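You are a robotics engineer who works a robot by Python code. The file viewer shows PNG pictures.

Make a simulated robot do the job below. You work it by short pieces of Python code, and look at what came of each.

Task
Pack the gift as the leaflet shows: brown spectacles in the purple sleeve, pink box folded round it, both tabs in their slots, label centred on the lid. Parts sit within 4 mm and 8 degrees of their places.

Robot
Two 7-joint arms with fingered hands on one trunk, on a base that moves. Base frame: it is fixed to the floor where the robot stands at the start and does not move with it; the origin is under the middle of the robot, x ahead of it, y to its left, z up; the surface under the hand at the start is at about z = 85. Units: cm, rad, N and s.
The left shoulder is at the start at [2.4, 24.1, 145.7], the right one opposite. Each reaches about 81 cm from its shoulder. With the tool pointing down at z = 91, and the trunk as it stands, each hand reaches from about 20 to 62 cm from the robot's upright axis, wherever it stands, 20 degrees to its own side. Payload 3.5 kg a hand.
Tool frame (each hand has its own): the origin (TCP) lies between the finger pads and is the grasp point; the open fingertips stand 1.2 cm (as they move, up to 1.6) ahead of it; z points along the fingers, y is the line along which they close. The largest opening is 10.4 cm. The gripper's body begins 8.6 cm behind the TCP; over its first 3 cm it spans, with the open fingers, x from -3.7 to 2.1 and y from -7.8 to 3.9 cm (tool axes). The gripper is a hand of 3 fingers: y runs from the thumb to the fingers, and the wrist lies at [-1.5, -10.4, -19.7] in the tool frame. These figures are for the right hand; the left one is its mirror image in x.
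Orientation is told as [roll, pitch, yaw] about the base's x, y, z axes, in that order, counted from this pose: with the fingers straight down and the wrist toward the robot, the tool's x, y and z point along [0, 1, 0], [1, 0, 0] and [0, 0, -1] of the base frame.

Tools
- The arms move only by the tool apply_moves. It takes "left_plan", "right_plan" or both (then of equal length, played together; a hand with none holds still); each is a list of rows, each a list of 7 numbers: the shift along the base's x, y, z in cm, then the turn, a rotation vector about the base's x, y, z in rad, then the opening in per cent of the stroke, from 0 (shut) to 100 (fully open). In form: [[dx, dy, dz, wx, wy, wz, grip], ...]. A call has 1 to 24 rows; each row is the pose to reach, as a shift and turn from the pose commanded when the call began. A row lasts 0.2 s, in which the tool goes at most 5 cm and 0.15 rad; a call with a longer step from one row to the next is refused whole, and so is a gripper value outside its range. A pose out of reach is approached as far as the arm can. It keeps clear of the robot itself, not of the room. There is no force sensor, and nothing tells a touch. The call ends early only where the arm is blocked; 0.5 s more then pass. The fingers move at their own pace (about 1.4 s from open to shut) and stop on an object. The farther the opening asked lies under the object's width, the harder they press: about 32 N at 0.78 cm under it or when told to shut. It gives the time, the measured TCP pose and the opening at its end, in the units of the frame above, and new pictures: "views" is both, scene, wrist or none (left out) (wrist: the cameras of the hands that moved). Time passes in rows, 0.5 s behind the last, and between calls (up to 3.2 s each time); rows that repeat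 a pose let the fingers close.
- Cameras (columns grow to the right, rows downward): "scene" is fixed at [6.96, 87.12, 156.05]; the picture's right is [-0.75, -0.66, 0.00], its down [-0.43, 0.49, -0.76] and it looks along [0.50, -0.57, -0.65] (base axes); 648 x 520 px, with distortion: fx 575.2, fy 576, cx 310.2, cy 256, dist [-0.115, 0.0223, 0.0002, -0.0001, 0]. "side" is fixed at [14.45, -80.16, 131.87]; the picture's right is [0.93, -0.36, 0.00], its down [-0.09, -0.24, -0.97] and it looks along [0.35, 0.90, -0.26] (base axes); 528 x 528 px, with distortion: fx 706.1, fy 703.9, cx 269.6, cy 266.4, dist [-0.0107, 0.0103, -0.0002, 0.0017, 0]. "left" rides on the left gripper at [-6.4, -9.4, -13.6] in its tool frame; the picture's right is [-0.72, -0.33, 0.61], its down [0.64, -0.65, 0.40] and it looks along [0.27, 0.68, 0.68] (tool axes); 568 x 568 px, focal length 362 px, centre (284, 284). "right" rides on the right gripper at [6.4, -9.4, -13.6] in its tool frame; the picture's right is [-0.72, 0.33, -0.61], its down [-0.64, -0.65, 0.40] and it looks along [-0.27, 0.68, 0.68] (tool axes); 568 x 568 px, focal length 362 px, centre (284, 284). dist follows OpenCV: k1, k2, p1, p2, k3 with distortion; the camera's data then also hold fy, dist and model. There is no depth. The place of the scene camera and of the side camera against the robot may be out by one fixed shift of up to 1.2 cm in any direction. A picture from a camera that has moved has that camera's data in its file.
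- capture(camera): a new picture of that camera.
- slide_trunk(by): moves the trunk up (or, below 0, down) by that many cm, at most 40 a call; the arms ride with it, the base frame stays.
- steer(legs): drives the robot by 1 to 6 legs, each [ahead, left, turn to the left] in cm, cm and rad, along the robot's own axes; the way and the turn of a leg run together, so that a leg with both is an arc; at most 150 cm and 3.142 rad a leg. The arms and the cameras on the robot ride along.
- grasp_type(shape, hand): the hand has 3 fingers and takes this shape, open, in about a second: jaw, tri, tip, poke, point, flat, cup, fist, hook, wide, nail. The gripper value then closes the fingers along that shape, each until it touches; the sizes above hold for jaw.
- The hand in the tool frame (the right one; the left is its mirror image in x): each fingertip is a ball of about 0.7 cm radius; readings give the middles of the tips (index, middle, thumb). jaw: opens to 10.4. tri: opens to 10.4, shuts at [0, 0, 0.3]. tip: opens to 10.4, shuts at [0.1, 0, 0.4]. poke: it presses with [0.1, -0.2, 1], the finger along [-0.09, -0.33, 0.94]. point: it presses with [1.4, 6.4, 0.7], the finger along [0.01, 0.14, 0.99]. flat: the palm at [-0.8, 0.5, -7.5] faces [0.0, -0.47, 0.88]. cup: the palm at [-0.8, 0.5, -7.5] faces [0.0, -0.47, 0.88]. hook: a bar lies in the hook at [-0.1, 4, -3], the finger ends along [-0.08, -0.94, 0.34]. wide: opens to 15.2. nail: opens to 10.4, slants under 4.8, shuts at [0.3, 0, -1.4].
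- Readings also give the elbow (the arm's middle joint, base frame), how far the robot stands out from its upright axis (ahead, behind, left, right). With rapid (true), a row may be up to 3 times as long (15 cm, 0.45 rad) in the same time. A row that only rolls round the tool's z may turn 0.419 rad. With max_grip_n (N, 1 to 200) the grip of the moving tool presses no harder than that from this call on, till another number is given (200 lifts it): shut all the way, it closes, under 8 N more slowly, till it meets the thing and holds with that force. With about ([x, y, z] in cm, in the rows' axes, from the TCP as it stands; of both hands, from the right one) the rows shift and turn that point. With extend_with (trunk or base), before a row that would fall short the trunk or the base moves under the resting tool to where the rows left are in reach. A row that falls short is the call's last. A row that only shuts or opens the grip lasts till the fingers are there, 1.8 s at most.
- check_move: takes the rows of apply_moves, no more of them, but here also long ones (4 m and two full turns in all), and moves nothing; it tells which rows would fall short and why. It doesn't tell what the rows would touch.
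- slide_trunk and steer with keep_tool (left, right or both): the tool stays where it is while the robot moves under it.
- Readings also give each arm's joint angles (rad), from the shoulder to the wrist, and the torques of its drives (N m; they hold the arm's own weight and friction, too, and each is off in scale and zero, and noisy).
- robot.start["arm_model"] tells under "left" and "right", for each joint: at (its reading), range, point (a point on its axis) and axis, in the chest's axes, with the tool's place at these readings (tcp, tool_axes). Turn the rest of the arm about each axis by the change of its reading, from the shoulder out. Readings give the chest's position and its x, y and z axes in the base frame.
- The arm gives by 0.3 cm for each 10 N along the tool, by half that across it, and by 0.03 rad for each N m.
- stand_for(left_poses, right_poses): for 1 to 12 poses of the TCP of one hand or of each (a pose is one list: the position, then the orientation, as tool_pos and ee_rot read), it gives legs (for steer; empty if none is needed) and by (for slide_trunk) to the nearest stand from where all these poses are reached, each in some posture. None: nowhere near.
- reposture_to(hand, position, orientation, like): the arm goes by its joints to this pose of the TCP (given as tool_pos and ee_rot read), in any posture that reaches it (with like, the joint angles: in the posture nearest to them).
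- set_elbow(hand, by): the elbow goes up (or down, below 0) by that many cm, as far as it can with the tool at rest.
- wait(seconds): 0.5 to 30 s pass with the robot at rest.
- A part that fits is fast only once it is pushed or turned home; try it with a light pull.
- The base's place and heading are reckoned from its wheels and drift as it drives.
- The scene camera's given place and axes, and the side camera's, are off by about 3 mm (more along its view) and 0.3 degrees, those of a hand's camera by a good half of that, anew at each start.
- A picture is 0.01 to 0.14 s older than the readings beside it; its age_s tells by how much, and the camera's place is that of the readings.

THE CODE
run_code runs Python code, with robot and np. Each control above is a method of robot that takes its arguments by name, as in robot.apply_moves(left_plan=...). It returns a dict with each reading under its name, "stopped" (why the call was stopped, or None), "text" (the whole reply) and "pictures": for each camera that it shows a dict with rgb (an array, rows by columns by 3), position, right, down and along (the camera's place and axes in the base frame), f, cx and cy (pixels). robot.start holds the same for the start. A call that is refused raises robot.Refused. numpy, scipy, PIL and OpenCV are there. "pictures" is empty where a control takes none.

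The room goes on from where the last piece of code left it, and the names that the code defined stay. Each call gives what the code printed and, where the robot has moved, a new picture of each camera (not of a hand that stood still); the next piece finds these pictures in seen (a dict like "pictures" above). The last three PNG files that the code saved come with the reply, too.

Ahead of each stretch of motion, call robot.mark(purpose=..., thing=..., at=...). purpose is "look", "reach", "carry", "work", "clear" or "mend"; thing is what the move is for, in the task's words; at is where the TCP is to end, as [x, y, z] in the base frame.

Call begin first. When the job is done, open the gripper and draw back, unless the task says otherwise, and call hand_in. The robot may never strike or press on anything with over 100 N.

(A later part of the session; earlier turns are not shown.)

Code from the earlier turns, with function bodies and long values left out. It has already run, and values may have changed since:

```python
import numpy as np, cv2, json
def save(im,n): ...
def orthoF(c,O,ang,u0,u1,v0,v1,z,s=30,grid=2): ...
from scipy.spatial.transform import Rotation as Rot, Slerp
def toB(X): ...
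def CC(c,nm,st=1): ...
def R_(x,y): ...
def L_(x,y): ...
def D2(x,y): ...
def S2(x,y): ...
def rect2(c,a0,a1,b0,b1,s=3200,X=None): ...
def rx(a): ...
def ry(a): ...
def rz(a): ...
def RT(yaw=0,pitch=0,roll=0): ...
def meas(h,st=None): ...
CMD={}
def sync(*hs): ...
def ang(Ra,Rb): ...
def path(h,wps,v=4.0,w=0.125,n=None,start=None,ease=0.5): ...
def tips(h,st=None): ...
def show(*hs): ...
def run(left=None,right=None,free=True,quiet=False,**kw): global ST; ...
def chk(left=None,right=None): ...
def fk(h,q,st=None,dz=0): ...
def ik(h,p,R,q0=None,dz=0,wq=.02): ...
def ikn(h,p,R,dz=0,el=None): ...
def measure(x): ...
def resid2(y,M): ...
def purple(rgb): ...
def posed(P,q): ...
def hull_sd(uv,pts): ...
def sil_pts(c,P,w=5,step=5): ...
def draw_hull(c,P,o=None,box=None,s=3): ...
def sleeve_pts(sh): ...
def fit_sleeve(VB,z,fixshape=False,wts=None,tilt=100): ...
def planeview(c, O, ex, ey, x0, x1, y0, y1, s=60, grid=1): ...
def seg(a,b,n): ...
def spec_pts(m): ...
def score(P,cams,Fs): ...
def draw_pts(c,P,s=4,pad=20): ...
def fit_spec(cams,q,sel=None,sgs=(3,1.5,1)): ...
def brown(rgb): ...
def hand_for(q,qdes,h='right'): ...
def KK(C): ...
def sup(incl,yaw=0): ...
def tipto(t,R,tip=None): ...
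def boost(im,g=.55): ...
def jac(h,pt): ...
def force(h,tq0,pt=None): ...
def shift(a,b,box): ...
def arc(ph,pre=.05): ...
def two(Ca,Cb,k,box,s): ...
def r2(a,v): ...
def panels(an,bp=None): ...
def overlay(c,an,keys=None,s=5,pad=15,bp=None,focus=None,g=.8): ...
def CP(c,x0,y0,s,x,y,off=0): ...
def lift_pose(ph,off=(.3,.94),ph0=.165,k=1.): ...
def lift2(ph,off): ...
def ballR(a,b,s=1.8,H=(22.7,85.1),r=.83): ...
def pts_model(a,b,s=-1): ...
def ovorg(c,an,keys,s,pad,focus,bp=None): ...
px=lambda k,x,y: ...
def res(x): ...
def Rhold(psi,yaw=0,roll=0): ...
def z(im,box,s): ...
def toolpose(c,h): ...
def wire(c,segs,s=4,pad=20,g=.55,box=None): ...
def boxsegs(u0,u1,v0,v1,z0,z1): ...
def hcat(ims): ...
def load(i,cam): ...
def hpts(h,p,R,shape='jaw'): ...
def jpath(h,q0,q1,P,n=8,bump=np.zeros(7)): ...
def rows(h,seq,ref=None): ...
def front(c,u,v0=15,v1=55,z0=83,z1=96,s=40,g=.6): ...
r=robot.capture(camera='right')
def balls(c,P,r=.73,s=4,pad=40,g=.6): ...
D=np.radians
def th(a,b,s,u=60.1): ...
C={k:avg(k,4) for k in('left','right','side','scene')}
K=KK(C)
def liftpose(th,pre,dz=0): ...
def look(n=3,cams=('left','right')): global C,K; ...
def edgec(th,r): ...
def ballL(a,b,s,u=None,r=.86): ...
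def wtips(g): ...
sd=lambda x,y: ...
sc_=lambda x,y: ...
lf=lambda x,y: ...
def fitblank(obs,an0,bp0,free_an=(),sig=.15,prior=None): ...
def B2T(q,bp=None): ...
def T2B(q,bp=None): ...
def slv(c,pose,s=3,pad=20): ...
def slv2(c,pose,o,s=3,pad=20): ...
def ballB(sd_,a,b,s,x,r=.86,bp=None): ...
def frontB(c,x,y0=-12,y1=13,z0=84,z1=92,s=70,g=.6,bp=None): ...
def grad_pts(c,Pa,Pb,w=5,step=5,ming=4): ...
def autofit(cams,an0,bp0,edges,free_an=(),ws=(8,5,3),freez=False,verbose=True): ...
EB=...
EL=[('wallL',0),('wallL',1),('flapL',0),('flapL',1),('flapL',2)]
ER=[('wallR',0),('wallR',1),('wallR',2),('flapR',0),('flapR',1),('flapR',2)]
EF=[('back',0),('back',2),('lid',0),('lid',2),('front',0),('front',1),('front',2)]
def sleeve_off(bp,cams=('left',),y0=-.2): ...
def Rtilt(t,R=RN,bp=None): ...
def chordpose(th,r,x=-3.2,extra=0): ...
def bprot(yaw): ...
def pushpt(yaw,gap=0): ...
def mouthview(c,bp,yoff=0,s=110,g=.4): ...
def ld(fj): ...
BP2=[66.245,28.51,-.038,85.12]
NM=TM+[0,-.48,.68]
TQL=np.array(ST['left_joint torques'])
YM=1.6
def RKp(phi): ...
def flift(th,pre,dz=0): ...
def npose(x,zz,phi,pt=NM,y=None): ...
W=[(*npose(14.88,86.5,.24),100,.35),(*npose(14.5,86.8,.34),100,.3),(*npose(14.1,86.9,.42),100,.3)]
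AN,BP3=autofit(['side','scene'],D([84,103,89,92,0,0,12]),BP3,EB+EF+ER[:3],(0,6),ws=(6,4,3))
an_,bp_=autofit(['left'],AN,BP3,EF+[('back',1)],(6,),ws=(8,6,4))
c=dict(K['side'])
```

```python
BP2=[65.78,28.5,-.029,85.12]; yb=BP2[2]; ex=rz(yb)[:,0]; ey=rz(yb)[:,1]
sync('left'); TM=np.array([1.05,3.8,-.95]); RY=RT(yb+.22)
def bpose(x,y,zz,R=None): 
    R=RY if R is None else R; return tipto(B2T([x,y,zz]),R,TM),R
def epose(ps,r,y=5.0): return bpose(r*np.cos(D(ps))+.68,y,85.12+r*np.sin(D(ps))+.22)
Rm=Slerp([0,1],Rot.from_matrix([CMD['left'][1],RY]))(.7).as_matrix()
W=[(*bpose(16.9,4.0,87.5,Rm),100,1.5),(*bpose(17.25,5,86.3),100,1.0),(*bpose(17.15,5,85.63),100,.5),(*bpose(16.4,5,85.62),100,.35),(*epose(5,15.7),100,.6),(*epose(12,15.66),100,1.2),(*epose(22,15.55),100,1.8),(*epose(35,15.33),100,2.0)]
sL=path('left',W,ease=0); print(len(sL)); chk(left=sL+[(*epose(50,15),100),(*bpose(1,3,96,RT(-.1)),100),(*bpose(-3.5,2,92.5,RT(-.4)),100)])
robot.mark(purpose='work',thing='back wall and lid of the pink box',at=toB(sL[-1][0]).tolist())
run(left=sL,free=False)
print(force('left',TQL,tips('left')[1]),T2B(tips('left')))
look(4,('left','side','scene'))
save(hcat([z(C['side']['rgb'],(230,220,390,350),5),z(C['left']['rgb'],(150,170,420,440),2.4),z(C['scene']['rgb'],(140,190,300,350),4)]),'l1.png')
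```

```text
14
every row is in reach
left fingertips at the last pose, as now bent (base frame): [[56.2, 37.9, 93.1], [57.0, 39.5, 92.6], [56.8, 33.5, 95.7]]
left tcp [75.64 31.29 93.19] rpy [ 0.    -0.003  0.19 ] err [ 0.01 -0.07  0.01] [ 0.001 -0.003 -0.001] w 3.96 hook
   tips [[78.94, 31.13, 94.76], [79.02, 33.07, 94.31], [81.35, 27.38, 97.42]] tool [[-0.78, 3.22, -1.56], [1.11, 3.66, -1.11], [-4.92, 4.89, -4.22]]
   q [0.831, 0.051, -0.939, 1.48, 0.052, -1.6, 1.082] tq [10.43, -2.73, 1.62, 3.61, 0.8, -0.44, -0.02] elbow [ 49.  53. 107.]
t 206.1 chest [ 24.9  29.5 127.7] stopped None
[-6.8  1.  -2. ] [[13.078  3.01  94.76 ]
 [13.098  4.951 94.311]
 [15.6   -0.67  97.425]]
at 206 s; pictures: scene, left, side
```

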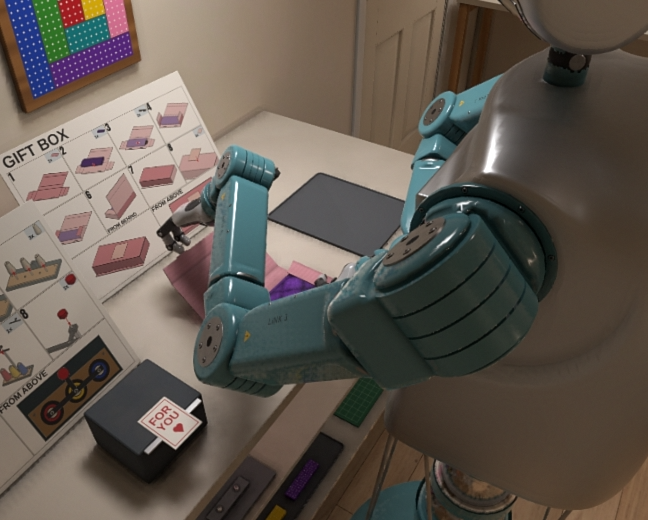

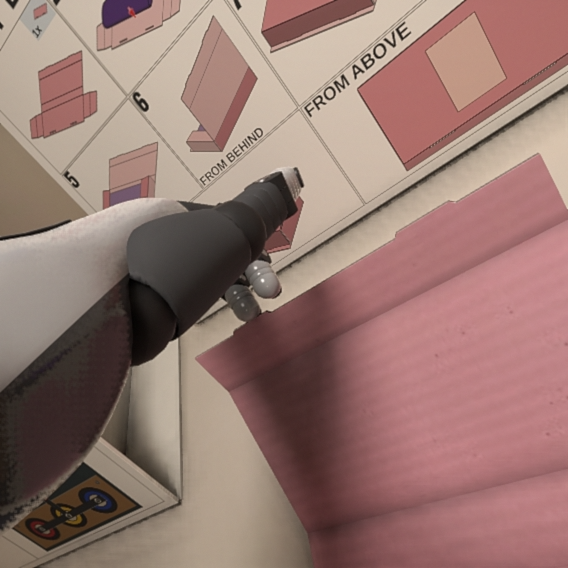

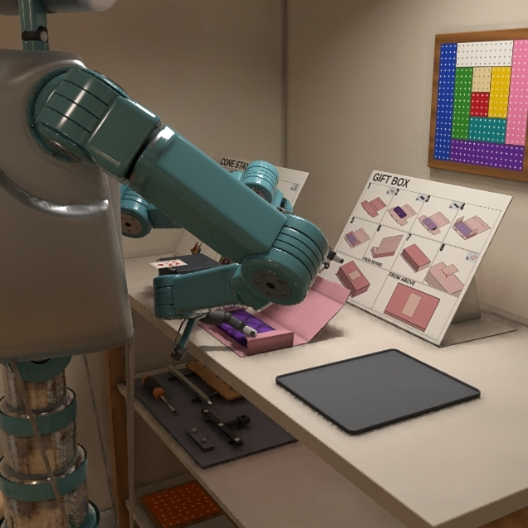

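```python
EF2=EF+[('back',1),('lid',1)]
best=None
for a0 in([10,25,30],[5,30,30],[15,20,25]):
    an_,bp_=autofit(['left','side','scene'],D([82,103,89,92,*a0]),BP2,EB+EF2+ER[:3],(4,5,6),ws=(16,10,6,4))
AN,BP3=an_,bp_; print(T2B(panels(AN,BP3)['front']).round(2))
save(hcat([overlay(K['side'],AN,None,s=5,bp=BP3),overlay(K['left'],AN,None,s=1.5,bp=BP3),z(C['left']['rgb'],(200,250,320,370),5)]),'l2.png')
```

```text
bp [65.896 28.68  -0.034 85.12 ] an [ 82.  103.   89.   92.    4.6  34.1  15.9] n 450 med 0.79
bp [65.896 28.68  -0.034 85.12 ] an [ 82.  103.   89.   92.    4.6  34.2  15.9] n 450 med 0.79
bp [65.896 28.68  -0.034 85.12 ] an [ 82.  103.   89.   92.    4.6  34.2  15.9] n 450 med 0.79
[[10.75 -9.47 91.42]
 [12.49 -9.48 93.87]
 [12.59  9.72 93.87]
 [10.86  9.73 91.42]]
at 206 s; pictures: none, as the robot has not moved
```

View /workdir/runs/start0/l2.png

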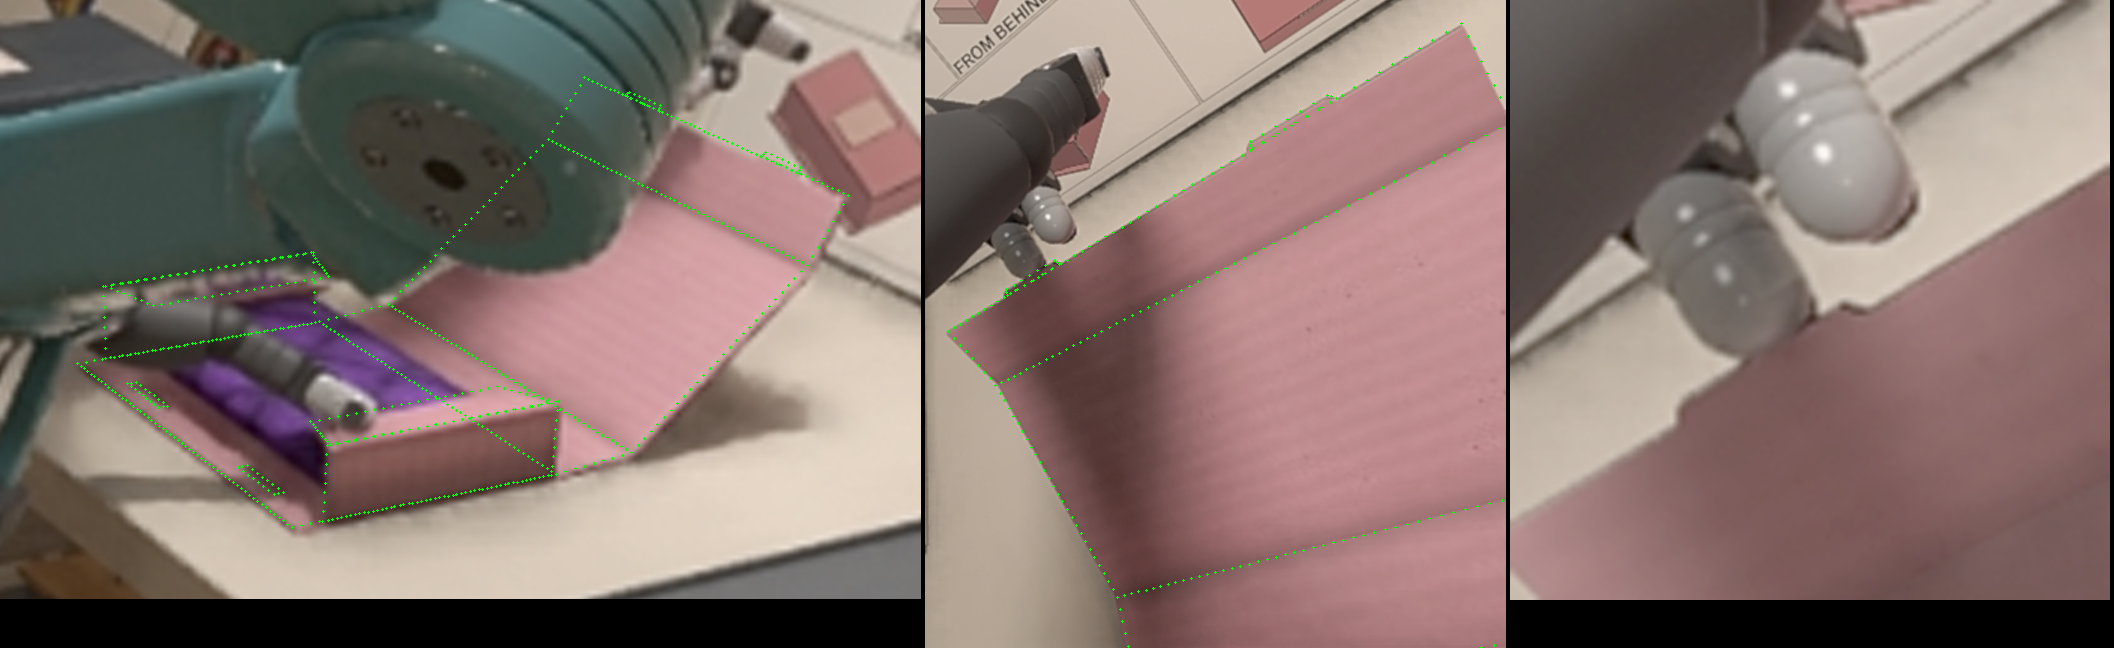

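```python
BP2=[65.85,28.58,-.032,85.12]; yb=BP2[2]; ex=rz(yb)[:,0]; ey=rz(yb)[:,1]
TI=np.array([-.78,3.22,-1.56]); TM=np.array([1.1,3.7,-1.08])
def lidpose(a,b,d,y,yaw,r=.86):
    R=RT(yaw); t=D(a+b); h=np.array([3.17*np.cos(D(a)),85.1+3.17*np.sin(D(a))]); n=np.array([np.sin(t),-np.cos(t)])
    q=h+d*np.array([np.cos(t),np.sin(t)])+r*n; nT=ex*n[0]+[0,0,n[1]]
    return tipto(B2T([q[0],y,q[1]])-nT*min(0,nT@R@(TI-TM)),R,TM),R
W=[(*epose(46,15.12),100,2.2),(*epose(60,14.92),100,2.6),(*epose(77,14.8),100,2.6),(*epose(92,14.65),100,2.4),(*lidpose(70,43,9.7,4.2,.1),100,1.8),(*lidpose(85,45,7.6,3.2,0),100,1.6),(*lidpose(93,51,6.2,2.5,-.12),100,1.2)]
for p,R,_,_ in W: print(T2B(p+R@TM).round(2),hpts('left',p,R)[:2].round(0).tolist())
sL=path('left',W,ease=.2); print(len(sL)); chk(left=sL)
robot.mark(purpose='work',thing='back wall and lid of the pink box',at=toB(sL[-1][0]).tolist())
run(left=sL,free=False); show('right')
print(T2B(tips('left')))
look(4,('left','right','side','scene'))
save(hcat([z(C['side']['rgb'],(170,240,330,370),6),z(C['scene']['rgb'],(190,220,370,390),4.5)]),'l3.png')
```

```text
[11.18  5.   96.22] [[66.0, 23.0, 109.0], [63.0, 31.0, 115.0]]
[ 8.14  5.   98.26] [[63.0, 23.0, 111.0], [60.0, 31.0, 117.0]]
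[ 4.01  5.   99.76] [[59.0, 24.0, 112.0], [56.0, 31.0, 118.0]]
[ 0.17  5.   99.98] [[55.0, 24.0, 113.0], [52.0, 31.0, 119.0]]
[-1.89  4.2  97.35] [[52.0, 24.0, 110.0], [50.0, 32.0, 116.0]]
[-3.94  3.2  94.64] [[49.0, 24.0, 107.0], [48.0, 32.0, 113.0]]
[-4.68  2.5  92.61] [[47.0, 25.0, 105.0], [47.0, 33.0, 111.0]]
13
every row is in reach
left fingertips at the last pose, as now bent (base frame): [[55.7, 38.1, 93.1], [55.9, 40.0, 92.6], [57.4, 34.0, 95.7]]
left tcp [57.38 30.58 91.64] rpy [ 0.004 -0.004 -0.12 ] err [-0.07 -0.    0.11] [ 0.003 -0.004  0.   ] w 3.99 hook
   tips [[60.48, 29.41, 93.21], [61.13, 31.11, 92.61], [61.63, 25.09, 95.86]] tool [[-0.78, 3.22, -1.56], [0.98, 3.66, -0.95], [-4.92, 4.89, -4.22]]
   q [0.956, 0.349, -1.56, 2.142, 0.241, -1.723, 1.52] tq [9.46, -1.27, 3.4, 2.49, -0.95, 0.31, 0.08] elbow [ 50.  61. 109.]
t 209.8 chest [ 24.9  29.5 127.7] stopped None
right tcp [59.87 29.05 87.96] rpy [-1.084 -0.041  1.537] err [-0.15  0.19  0.32] [ 0.019 -0.003  0.005] w 15.18 wide
   tips [[58.49, 37.28, 88.53], [59.44, 37.24, 89.91], [58.12, 20.55, 88.5]] tool [[0.57, 8.2, -1.58], [-1.1, 8.25, -1.38], [-0.1, -8.52, -1.71]]
   q [0.986, 0.485, -2.044, 2.012, -0.686, -1.079, 0.536] tq [4.97, 2.66, 0.61, -1.04, 1.75, -0.39, -0.02] elbow [ 48.  -6. 109.]
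t 209.8 chest [ 24.9  29.5 127.7] stopped None
[[-5.393  0.66  93.21 ]
 [-4.798  2.377 92.609]
 [-4.105 -3.62  95.86 ]]
at 210 s; pictures: scene, left, side, l3.png
```

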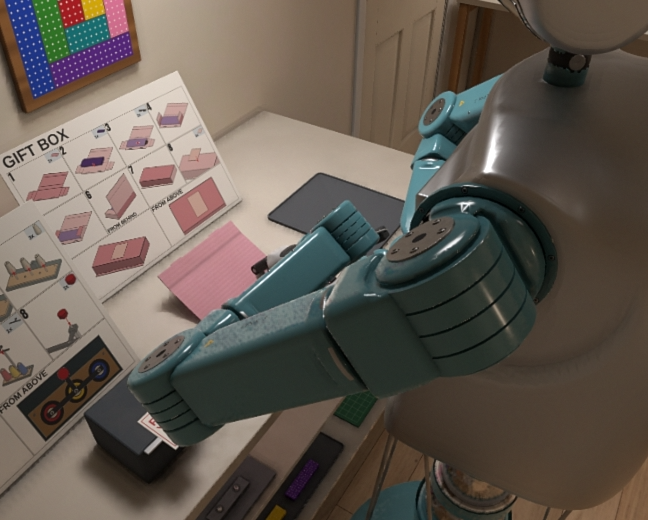

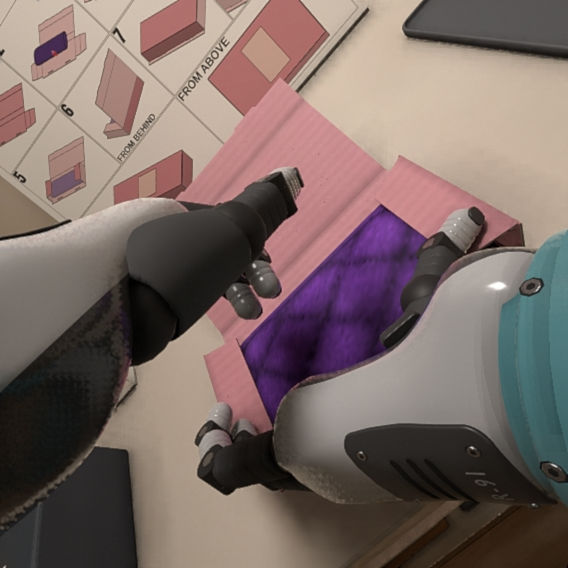

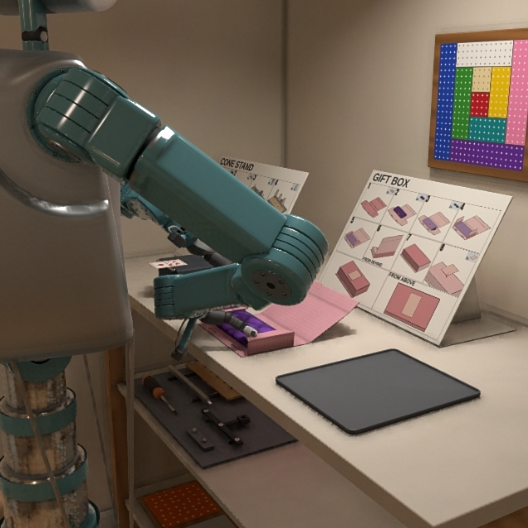

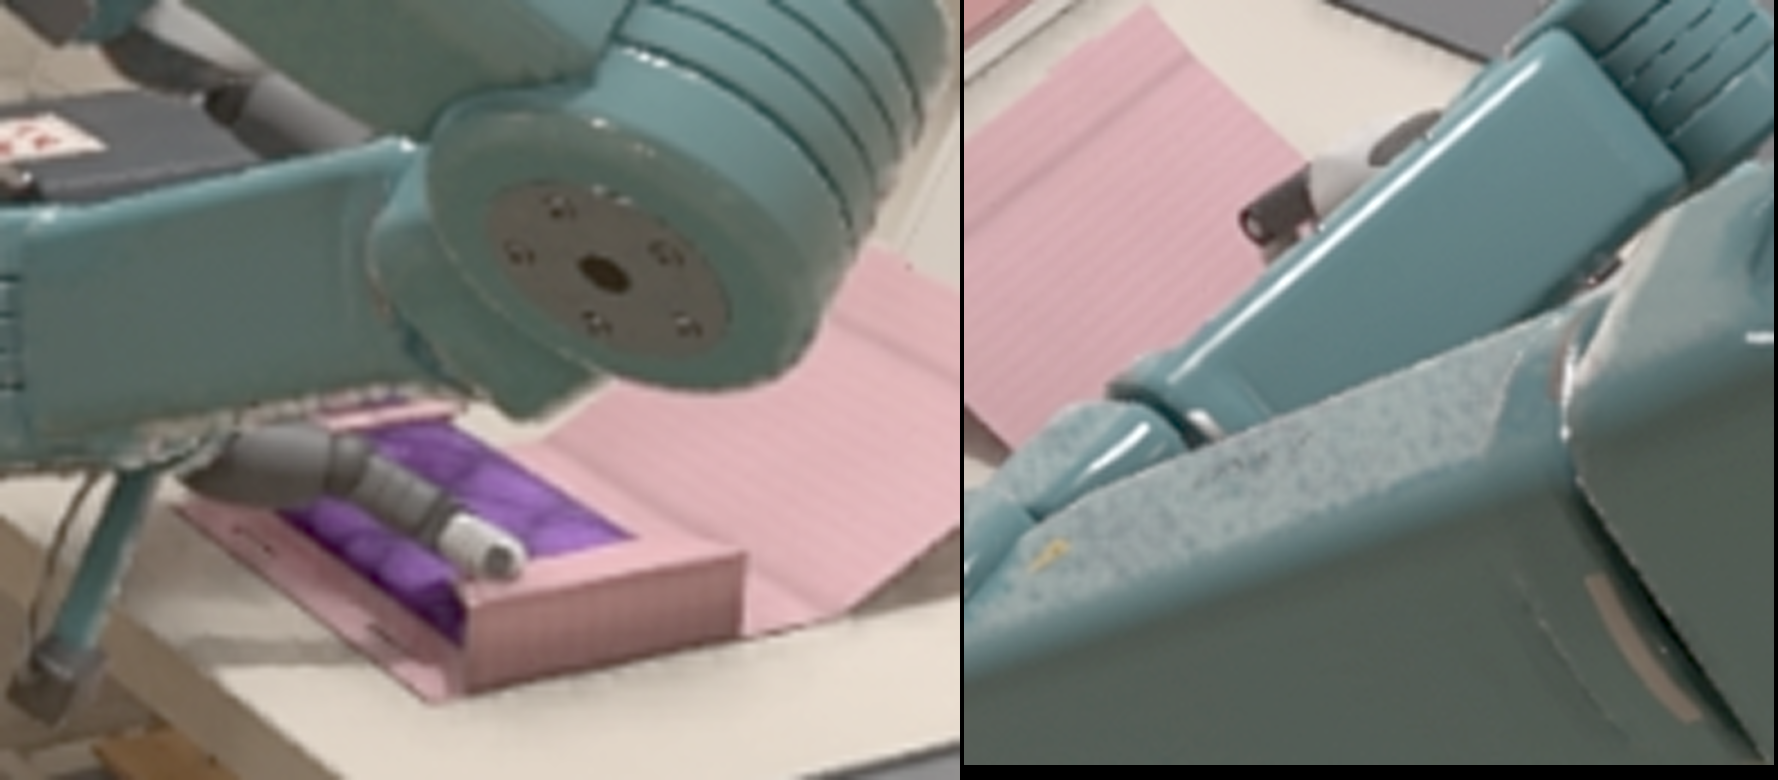

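```python
sync('left')
look()
r=autofit(['left','side','scene'],D([82,103,89,92,5,22,10]),BP2,EB+EF2+ER[:3],(4,5,6),ws=(16,10,6,4))
print(r)
import inspect
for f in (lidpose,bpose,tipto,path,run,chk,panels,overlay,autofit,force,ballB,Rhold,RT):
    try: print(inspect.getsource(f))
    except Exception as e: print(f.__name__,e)
```

```text
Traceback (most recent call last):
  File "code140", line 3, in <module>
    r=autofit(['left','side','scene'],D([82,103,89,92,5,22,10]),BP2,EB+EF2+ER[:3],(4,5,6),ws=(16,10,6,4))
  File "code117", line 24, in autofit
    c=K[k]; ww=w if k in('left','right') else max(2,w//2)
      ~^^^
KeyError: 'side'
at 210 s; pictures: none, as the robot has not moved
```

```python
import inspect
print(K.keys())
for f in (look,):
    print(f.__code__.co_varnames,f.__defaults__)
look(4,['left','right','side','scene'])
print(K.keys())
r=autofit(['left','side','scene'],D([82,103,89,92,5,22,10]),BP2,EB+EF2+ER[:3],(4,5,6),ws=(16,10,6,4))
print(r)
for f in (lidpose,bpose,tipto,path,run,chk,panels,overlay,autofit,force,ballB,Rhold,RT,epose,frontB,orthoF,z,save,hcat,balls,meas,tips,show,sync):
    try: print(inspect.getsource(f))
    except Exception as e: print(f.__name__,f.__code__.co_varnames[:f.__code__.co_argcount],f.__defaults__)
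```

```text
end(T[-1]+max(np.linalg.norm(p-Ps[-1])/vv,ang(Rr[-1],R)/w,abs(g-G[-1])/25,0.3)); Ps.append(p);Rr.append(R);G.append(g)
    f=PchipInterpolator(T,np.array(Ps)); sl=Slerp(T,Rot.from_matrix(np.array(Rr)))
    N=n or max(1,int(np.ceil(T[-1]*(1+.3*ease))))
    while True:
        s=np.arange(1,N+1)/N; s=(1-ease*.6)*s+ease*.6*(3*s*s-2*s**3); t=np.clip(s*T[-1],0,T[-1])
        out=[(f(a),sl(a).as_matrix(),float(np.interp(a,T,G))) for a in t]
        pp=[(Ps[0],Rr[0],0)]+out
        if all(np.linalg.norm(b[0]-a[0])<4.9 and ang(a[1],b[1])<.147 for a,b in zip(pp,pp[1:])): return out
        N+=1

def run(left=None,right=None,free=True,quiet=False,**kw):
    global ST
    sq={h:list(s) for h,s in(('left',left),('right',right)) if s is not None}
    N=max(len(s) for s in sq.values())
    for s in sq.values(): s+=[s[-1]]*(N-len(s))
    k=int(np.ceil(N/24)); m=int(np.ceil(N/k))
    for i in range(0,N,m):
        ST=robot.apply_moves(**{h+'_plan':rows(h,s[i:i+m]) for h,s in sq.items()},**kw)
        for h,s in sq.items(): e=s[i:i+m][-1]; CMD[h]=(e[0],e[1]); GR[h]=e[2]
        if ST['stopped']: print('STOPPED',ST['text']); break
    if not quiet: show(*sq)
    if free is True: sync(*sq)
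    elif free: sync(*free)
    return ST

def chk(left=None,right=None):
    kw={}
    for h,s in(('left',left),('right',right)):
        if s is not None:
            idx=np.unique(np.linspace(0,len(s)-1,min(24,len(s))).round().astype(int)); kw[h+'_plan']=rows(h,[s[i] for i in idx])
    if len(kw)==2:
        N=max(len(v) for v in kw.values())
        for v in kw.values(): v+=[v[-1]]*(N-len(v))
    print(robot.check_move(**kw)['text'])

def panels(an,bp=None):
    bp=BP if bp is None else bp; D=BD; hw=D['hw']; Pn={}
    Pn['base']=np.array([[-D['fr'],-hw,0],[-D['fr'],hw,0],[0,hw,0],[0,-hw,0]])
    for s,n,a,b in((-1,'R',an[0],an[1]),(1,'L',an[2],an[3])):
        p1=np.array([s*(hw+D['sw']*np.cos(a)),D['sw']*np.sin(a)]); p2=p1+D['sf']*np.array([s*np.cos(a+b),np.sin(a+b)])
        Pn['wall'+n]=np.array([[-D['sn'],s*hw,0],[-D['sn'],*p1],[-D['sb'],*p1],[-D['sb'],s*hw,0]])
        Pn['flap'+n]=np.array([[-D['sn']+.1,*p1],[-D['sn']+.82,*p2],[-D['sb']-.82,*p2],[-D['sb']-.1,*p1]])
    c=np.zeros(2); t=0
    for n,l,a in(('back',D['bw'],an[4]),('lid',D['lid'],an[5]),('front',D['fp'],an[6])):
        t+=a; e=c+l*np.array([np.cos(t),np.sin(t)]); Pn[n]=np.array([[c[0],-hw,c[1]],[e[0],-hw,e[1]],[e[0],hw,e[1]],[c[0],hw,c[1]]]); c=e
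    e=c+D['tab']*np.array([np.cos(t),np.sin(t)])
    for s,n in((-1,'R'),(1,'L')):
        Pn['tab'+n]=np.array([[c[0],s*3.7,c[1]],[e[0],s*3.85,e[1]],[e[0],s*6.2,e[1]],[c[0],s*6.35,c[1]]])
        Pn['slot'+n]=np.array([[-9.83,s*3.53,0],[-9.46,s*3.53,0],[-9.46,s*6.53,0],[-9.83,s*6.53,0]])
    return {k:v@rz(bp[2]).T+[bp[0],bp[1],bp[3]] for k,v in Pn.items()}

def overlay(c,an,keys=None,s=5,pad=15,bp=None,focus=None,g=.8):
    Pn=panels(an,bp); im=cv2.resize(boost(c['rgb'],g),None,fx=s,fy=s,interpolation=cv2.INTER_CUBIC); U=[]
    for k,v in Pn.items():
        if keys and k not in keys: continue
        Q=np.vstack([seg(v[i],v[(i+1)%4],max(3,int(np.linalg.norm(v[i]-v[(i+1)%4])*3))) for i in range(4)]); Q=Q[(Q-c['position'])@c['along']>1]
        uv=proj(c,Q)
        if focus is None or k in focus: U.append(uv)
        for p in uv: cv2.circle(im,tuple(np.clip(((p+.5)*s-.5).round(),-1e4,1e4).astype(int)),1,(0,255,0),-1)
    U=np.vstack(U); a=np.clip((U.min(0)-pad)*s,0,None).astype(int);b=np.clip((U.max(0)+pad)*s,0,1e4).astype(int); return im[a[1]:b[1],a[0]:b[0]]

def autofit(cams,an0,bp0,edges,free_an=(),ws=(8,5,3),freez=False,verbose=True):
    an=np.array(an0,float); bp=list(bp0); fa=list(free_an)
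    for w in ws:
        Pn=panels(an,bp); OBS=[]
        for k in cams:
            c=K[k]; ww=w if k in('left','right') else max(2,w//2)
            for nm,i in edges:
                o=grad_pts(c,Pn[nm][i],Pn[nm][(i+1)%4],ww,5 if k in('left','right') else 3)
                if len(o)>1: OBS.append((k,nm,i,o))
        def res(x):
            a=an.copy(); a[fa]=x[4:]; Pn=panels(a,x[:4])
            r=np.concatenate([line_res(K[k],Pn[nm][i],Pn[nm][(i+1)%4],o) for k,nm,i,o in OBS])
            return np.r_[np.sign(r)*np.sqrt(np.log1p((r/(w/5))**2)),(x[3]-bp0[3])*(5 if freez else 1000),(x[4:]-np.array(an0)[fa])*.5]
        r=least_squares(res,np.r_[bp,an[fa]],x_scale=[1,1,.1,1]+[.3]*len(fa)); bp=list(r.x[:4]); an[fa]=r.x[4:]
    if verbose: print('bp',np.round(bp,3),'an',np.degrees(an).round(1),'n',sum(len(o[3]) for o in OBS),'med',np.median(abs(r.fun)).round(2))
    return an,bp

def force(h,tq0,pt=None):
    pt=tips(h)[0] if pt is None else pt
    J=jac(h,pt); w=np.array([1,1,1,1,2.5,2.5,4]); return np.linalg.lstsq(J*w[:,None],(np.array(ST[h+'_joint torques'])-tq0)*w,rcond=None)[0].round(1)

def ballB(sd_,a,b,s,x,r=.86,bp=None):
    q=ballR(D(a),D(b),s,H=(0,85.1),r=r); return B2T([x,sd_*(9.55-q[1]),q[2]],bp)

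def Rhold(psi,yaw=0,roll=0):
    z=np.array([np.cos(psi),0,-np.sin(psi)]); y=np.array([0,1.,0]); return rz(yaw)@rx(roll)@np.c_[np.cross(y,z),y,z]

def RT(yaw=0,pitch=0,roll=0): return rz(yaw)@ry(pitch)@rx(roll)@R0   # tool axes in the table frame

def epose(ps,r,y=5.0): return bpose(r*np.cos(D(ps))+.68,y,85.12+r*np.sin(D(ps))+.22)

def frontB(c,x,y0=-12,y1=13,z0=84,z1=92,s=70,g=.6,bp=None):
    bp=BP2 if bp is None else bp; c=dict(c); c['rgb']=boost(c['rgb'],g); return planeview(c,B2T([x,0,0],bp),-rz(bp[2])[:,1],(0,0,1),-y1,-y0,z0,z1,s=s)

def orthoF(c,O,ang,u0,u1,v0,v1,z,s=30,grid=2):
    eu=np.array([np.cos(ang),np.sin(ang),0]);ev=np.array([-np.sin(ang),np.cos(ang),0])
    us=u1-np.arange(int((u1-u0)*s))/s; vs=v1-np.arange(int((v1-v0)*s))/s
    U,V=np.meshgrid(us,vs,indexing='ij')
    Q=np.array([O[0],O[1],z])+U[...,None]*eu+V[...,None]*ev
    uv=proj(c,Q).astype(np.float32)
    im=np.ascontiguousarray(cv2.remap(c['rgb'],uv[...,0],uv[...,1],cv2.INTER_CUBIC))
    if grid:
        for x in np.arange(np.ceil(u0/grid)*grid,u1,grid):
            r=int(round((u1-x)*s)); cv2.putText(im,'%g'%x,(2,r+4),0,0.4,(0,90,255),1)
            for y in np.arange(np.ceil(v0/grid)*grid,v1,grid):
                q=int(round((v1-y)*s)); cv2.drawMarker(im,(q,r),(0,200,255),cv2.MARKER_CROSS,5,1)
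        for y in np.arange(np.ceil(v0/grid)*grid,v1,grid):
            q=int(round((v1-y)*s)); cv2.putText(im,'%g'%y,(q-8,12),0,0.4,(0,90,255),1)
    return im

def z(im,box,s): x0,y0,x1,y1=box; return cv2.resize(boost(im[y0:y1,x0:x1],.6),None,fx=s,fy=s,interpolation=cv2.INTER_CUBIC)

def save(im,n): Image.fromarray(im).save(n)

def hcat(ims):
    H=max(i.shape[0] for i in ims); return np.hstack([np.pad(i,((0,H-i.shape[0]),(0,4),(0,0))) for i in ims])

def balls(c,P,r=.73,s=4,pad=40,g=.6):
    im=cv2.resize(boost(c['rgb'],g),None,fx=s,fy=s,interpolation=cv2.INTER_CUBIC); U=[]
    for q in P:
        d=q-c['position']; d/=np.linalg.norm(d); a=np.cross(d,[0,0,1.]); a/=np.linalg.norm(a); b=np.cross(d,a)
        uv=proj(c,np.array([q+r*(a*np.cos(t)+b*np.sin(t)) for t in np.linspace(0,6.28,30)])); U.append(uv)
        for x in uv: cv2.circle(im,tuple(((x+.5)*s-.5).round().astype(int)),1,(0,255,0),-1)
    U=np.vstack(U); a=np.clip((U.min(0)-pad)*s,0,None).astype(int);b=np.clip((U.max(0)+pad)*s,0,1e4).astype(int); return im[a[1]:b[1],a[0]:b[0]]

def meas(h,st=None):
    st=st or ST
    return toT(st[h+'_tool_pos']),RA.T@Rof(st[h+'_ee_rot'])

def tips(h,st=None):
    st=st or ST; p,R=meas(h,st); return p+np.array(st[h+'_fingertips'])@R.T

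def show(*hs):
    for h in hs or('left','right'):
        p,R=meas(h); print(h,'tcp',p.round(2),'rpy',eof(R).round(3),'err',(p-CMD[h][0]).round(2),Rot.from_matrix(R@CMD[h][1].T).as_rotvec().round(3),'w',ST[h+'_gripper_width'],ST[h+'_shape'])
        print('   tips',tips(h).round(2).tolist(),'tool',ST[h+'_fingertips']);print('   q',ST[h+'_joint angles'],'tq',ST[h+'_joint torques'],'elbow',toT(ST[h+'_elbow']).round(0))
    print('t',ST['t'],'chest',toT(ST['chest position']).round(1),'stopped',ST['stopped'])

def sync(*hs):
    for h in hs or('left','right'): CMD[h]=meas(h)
at 210 s; pictures: none, as the robot has not moved
```

```python
an,bpx=autofit(['left','side','scene'],D([82,103,89,92,5,22,10]),BP2,EB+EF2+ER[:3],(4,5,6),ws=(16,10,6,4))
print(EB,EF2,ER,EF,EL)
save(hcat([overlay(K['side'],an,['back','lid','front','tabL','tabR','base'],s=4,bp=bpx,pad=30),overlay(K['scene'],an,['back','lid','front','tabL','tabR','base'],s=4,bp=bpx,pad=30)]),'a.png')
save(hcat([boost(K['left']['rgb'],.7),boost(K['right']['rgb'],.7)]),'b.png')
show()
```

```text
bp [65.917 28.511 -0.037 85.12 ] an [ 82.  103.   89.   92.    1.1  25.   17.2] n 436 med 0.6
[('base', 0), ('base', 1), ('base', 3), ('slotL', 0), ('slotL', 2), ('slotR', 0), ('slotR', 2), ('slotL', 1), ('slotL', 3), ('slotR', 1), ('slotR', 3)] [('back', 0), ('back', 2), ('lid', 0), ('lid', 2), ('front', 0), ('front', 1), ('front', 2), ('back', 1), ('lid', 1)] [('wallR', 0), ('wallR', 1), ('wallR', 2), ('flapR', 0), ('flapR', 1), ('flapR', 2)] [('back', 0), ('back', 2), ('lid', 0), ('lid', 2), ('front', 0), ('front', 1), ('front', 2)] [('wallL', 0), ('wallL', 1), ('flapL', 0), ('flapL', 1), ('flapL', 2)]
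left tcp [57.38 30.58 91.64] rpy [ 0.004 -0.004 -0.12 ] err [0. 0. 0.] [0. 0. 0.] w 3.99 hook
   tips [[60.48, 29.41, 93.21], [61.13, 31.11, 92.61], [61.63, 25.09, 95.86]] tool [[-0.78, 3.22, -1.56], [0.98, 3.66, -0.95], [-4.92, 4.89, -4.22]]
   q [0.956, 0.349, -1.56, 2.142, 0.241, -1.723, 1.52] tq [9.46, -1.27, 3.4, 2.49, -0.95, 0.31, 0.08] elbow [ 50.  61. 109.]
right tcp [59.87 29.05 87.96] rpy [-1.084 -0.041  1.537] err [-0.15  0.19  0.32] [ 0.019 -0.003  0.005] w 15.18 wide
   tips [[58.49, 37.28, 88.53], [59.44, 37.24, 89.91], [58.12, 20.55, 88.5]] tool [[0.57, 8.2, -1.58], [-1.1, 8.25, -1.38], [-0.1, -8.52, -1.71]]
   q [0.986, 0.485, -2.044, 2.012, -0.686, -1.079, 0.536] tq [4.97, 2.66, 0.61, -1.04, 1.75, -0.39, -0.02] elbow [ 48.  -6. 109.]
t 209.8 chest [ 24.9  29.5 127.7] stopped None
at 210 s; pictures: a.png, b.png
```

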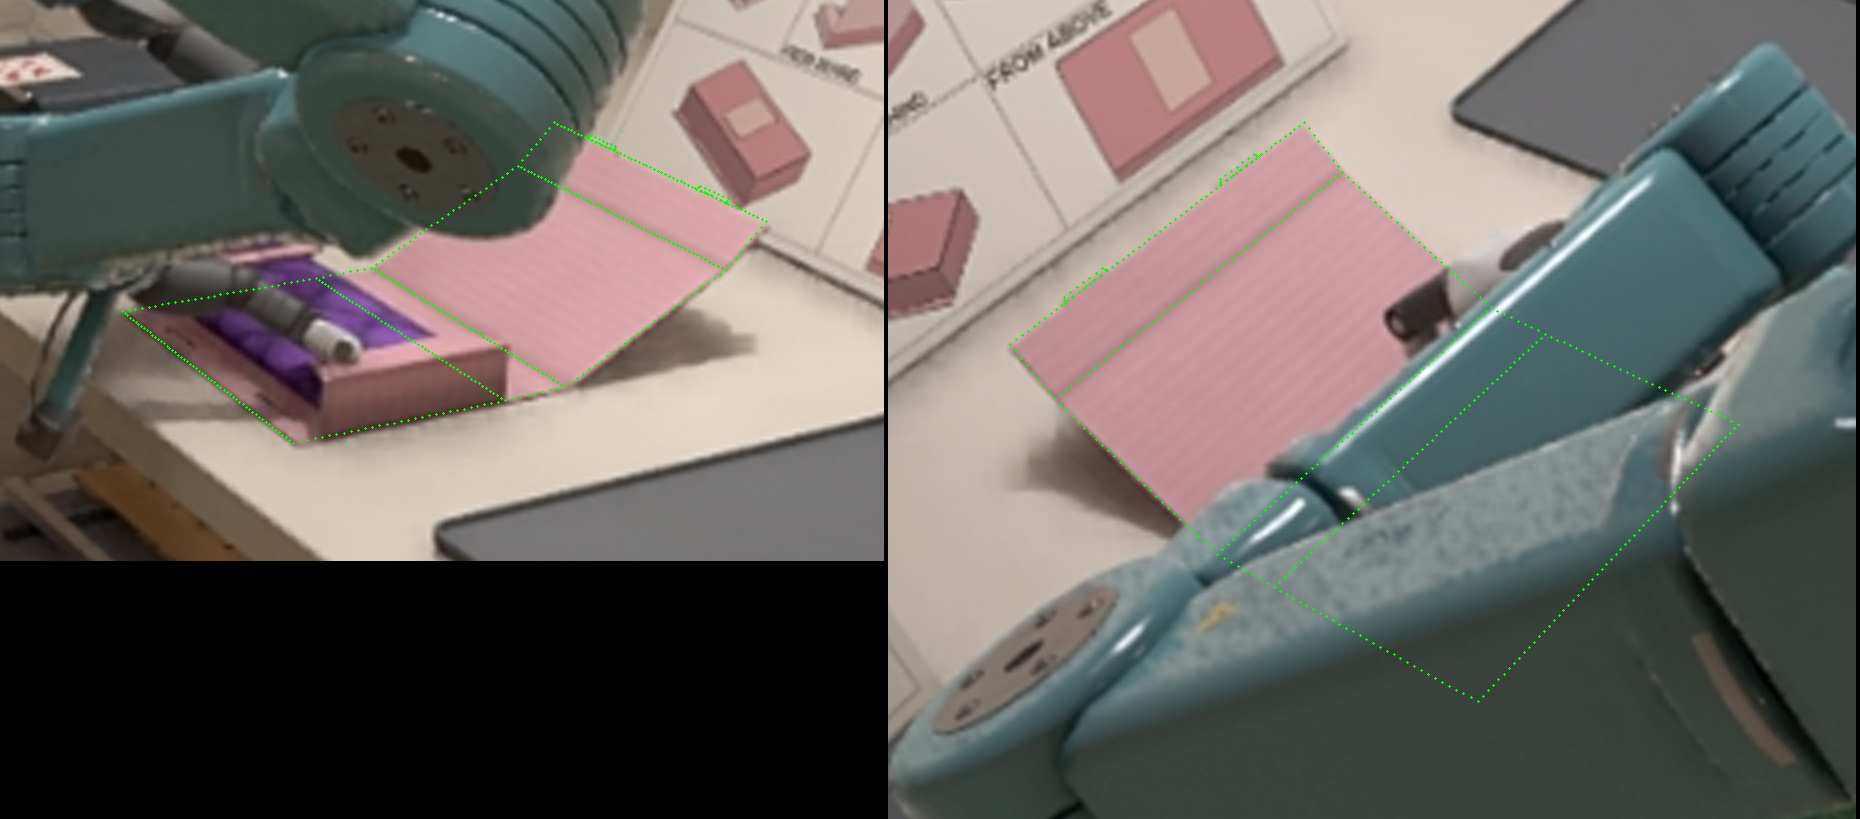

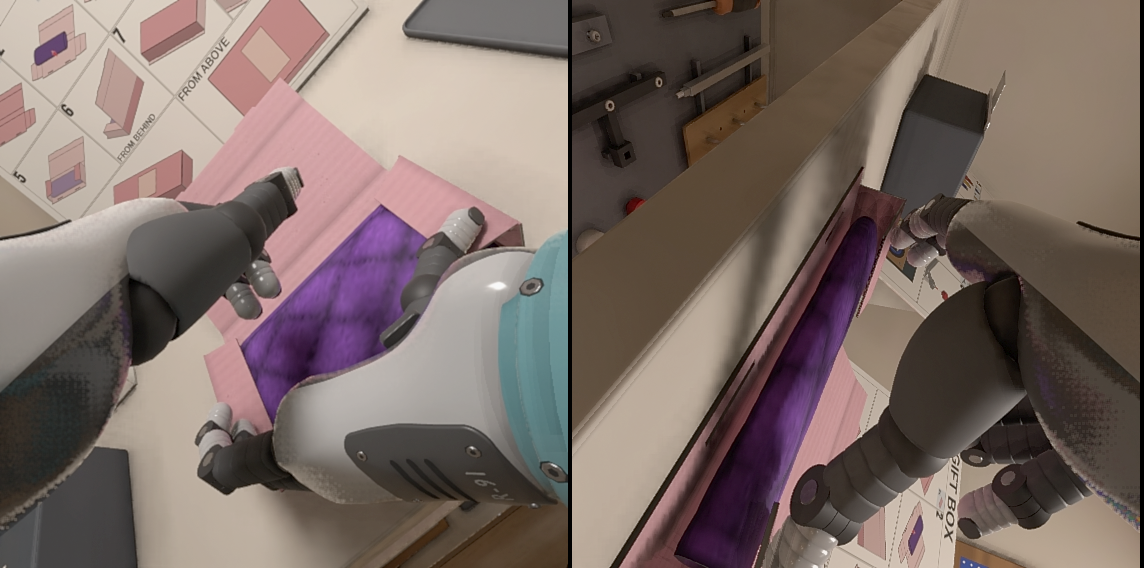

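```python
BP2=[65.88,28.55,-0.035,85.12]
ex=rz(BP2[2])[:,0]; ey=rz(BP2[2])[:,1]
def facepose(a,b,c,sg,y,yaw,r=.86):
    R=RT(yaw); t=D(a+b); h=np.array([3.17*np.cos(D(a)),85.1+3.17*np.sin(D(a))])
    q=h+min(sg,9.66)*np.array([np.cos(t),np.sin(t)])
    if sg>9.66: t+=D(c); q=q+(sg-9.66)*np.array([np.cos(t),np.sin(t)])
    n=np.array([np.sin(t),-np.cos(t)]); q=q+r*n; nT=ex*n[0]+[0,0,n[1]]
    return tipto(B2T([q[0],y,q[1]])-nT*min(0,nT@R@(TI-TM)),R,TM),R
YW=0.2; RY=RT(YW)
W=[(*bpose(8,4,93.8),None,4.5),(*bpose(14.3,4,93.4),None,3),(*bpose(15.8,4,91.8),None,1.5),(*bpose(15.5,4,90.2),None,1.2),
   (*facepose(1,25,17,10.7,4,YW,r=1.1),None,1.2),(*facepose(12,35,19,10.3,4,YW),None,1.2),(*facepose(26,44,19,9.5,4,YW),None,1.3)]
for w in W: print((T2B(w[0]+w[1]@TM)).round(2),(T2B(w[0]+w[1]@TI)).round(2))
P=path('left',W,ease=.4); print(len(P)); chk(left=P)
```

```text
[ 8.   4.  93.8] [ 7.97  2.06 94.28]
[14.3  4.  93.4] [14.27  2.06 93.88]
[15.8  4.  91.8] [15.77  2.06 92.28]
[15.5  4.  90.2] [15.47  2.06 90.68]
[13.62  4.   89.02] [13.59  2.06 89.5 ]
[10.94  4.   92.97] [10.91  2.06 93.45]
[ 7.09  4.   95.06] [ 7.06  2.06 95.54]
20
every row is in reach
left fingertips at the last pose, as now bent (base frame): [[67.9, 40.9, 95.4], [67.7, 42.7, 94.8], [70.8, 37.6, 98.0]]
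at 210 s; pictures: scene, side
```

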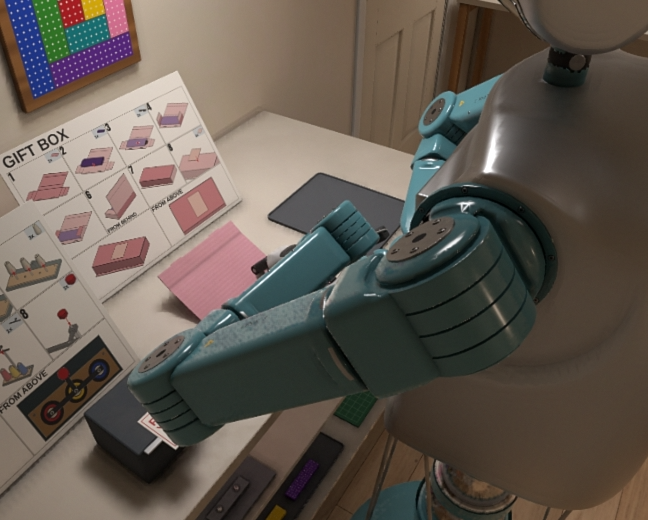

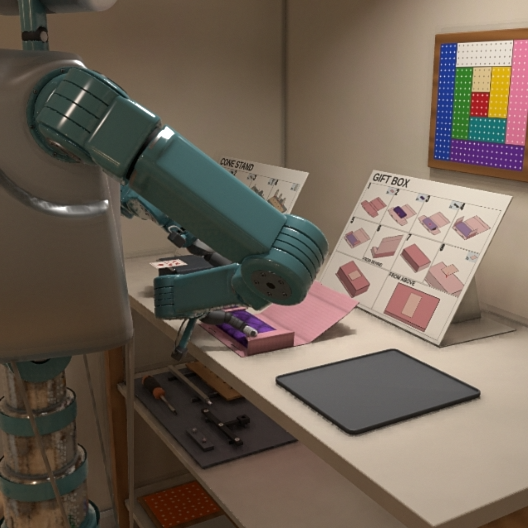

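```python
P=path('left',W[:6],ease=.4)
robot.mark(purpose='mend',thing='lid of the pink box (fingers under it again)',at=toB(W[5][0]).tolist())
run(left=P,free=False)
look(4,['left','right','side','scene'])
print(T2B(tips('left')).round(2))
an,bpx=autofit(['left','side','scene'],D([82,103,89,92,12,35,19]),BP2,EB+EF2+ER[:3],(4,5,6),ws=(16,10,6,4))
save(hcat([overlay(K['side'],an,['back','lid','front','tabL','tabR','base'],s=4,bp=bpx,pad=30),overlay(K['left'],an,['back','lid','front','tabL','tabR'],s=2,bp=bpx,pad=30)]),'a.png')
```

```text
left tcp [73.91 30.25 91.83] rpy [0.    0.002 0.199] err [ 0.37 -0.1  -0.06] [-0.     0.002 -0.001] w 3.99 hook
   tips [[77.22, 30.13, 93.38], [77.31, 31.94, 92.77], [79.69, 26.4, 96.04]] tool [[-0.78, 3.22, -1.56], [0.98, 3.66, -0.95], [-4.92, 4.89, -4.22]]
   q [1.087, 0.168, -1.377, 1.504, 0.374, -1.546, 1.47] tq [14.02, -1.93, 3.8, 2.28, -0.83, 0.33, 0.01] elbow [ 53.  56. 112.]
t 214.2 chest [ 24.9  29.6 127.7] stopped None
[[11.28  1.97 93.38]
 [11.3   3.79 92.77]
 [13.87 -1.67 96.04]]
bp [66.059 28.626 -0.037 85.12 ] an [ 82.  103.   89.   92.    5.6  43.    4.4] n 378 med 0.74
at 214 s; pictures: scene, left, side, a.png
```

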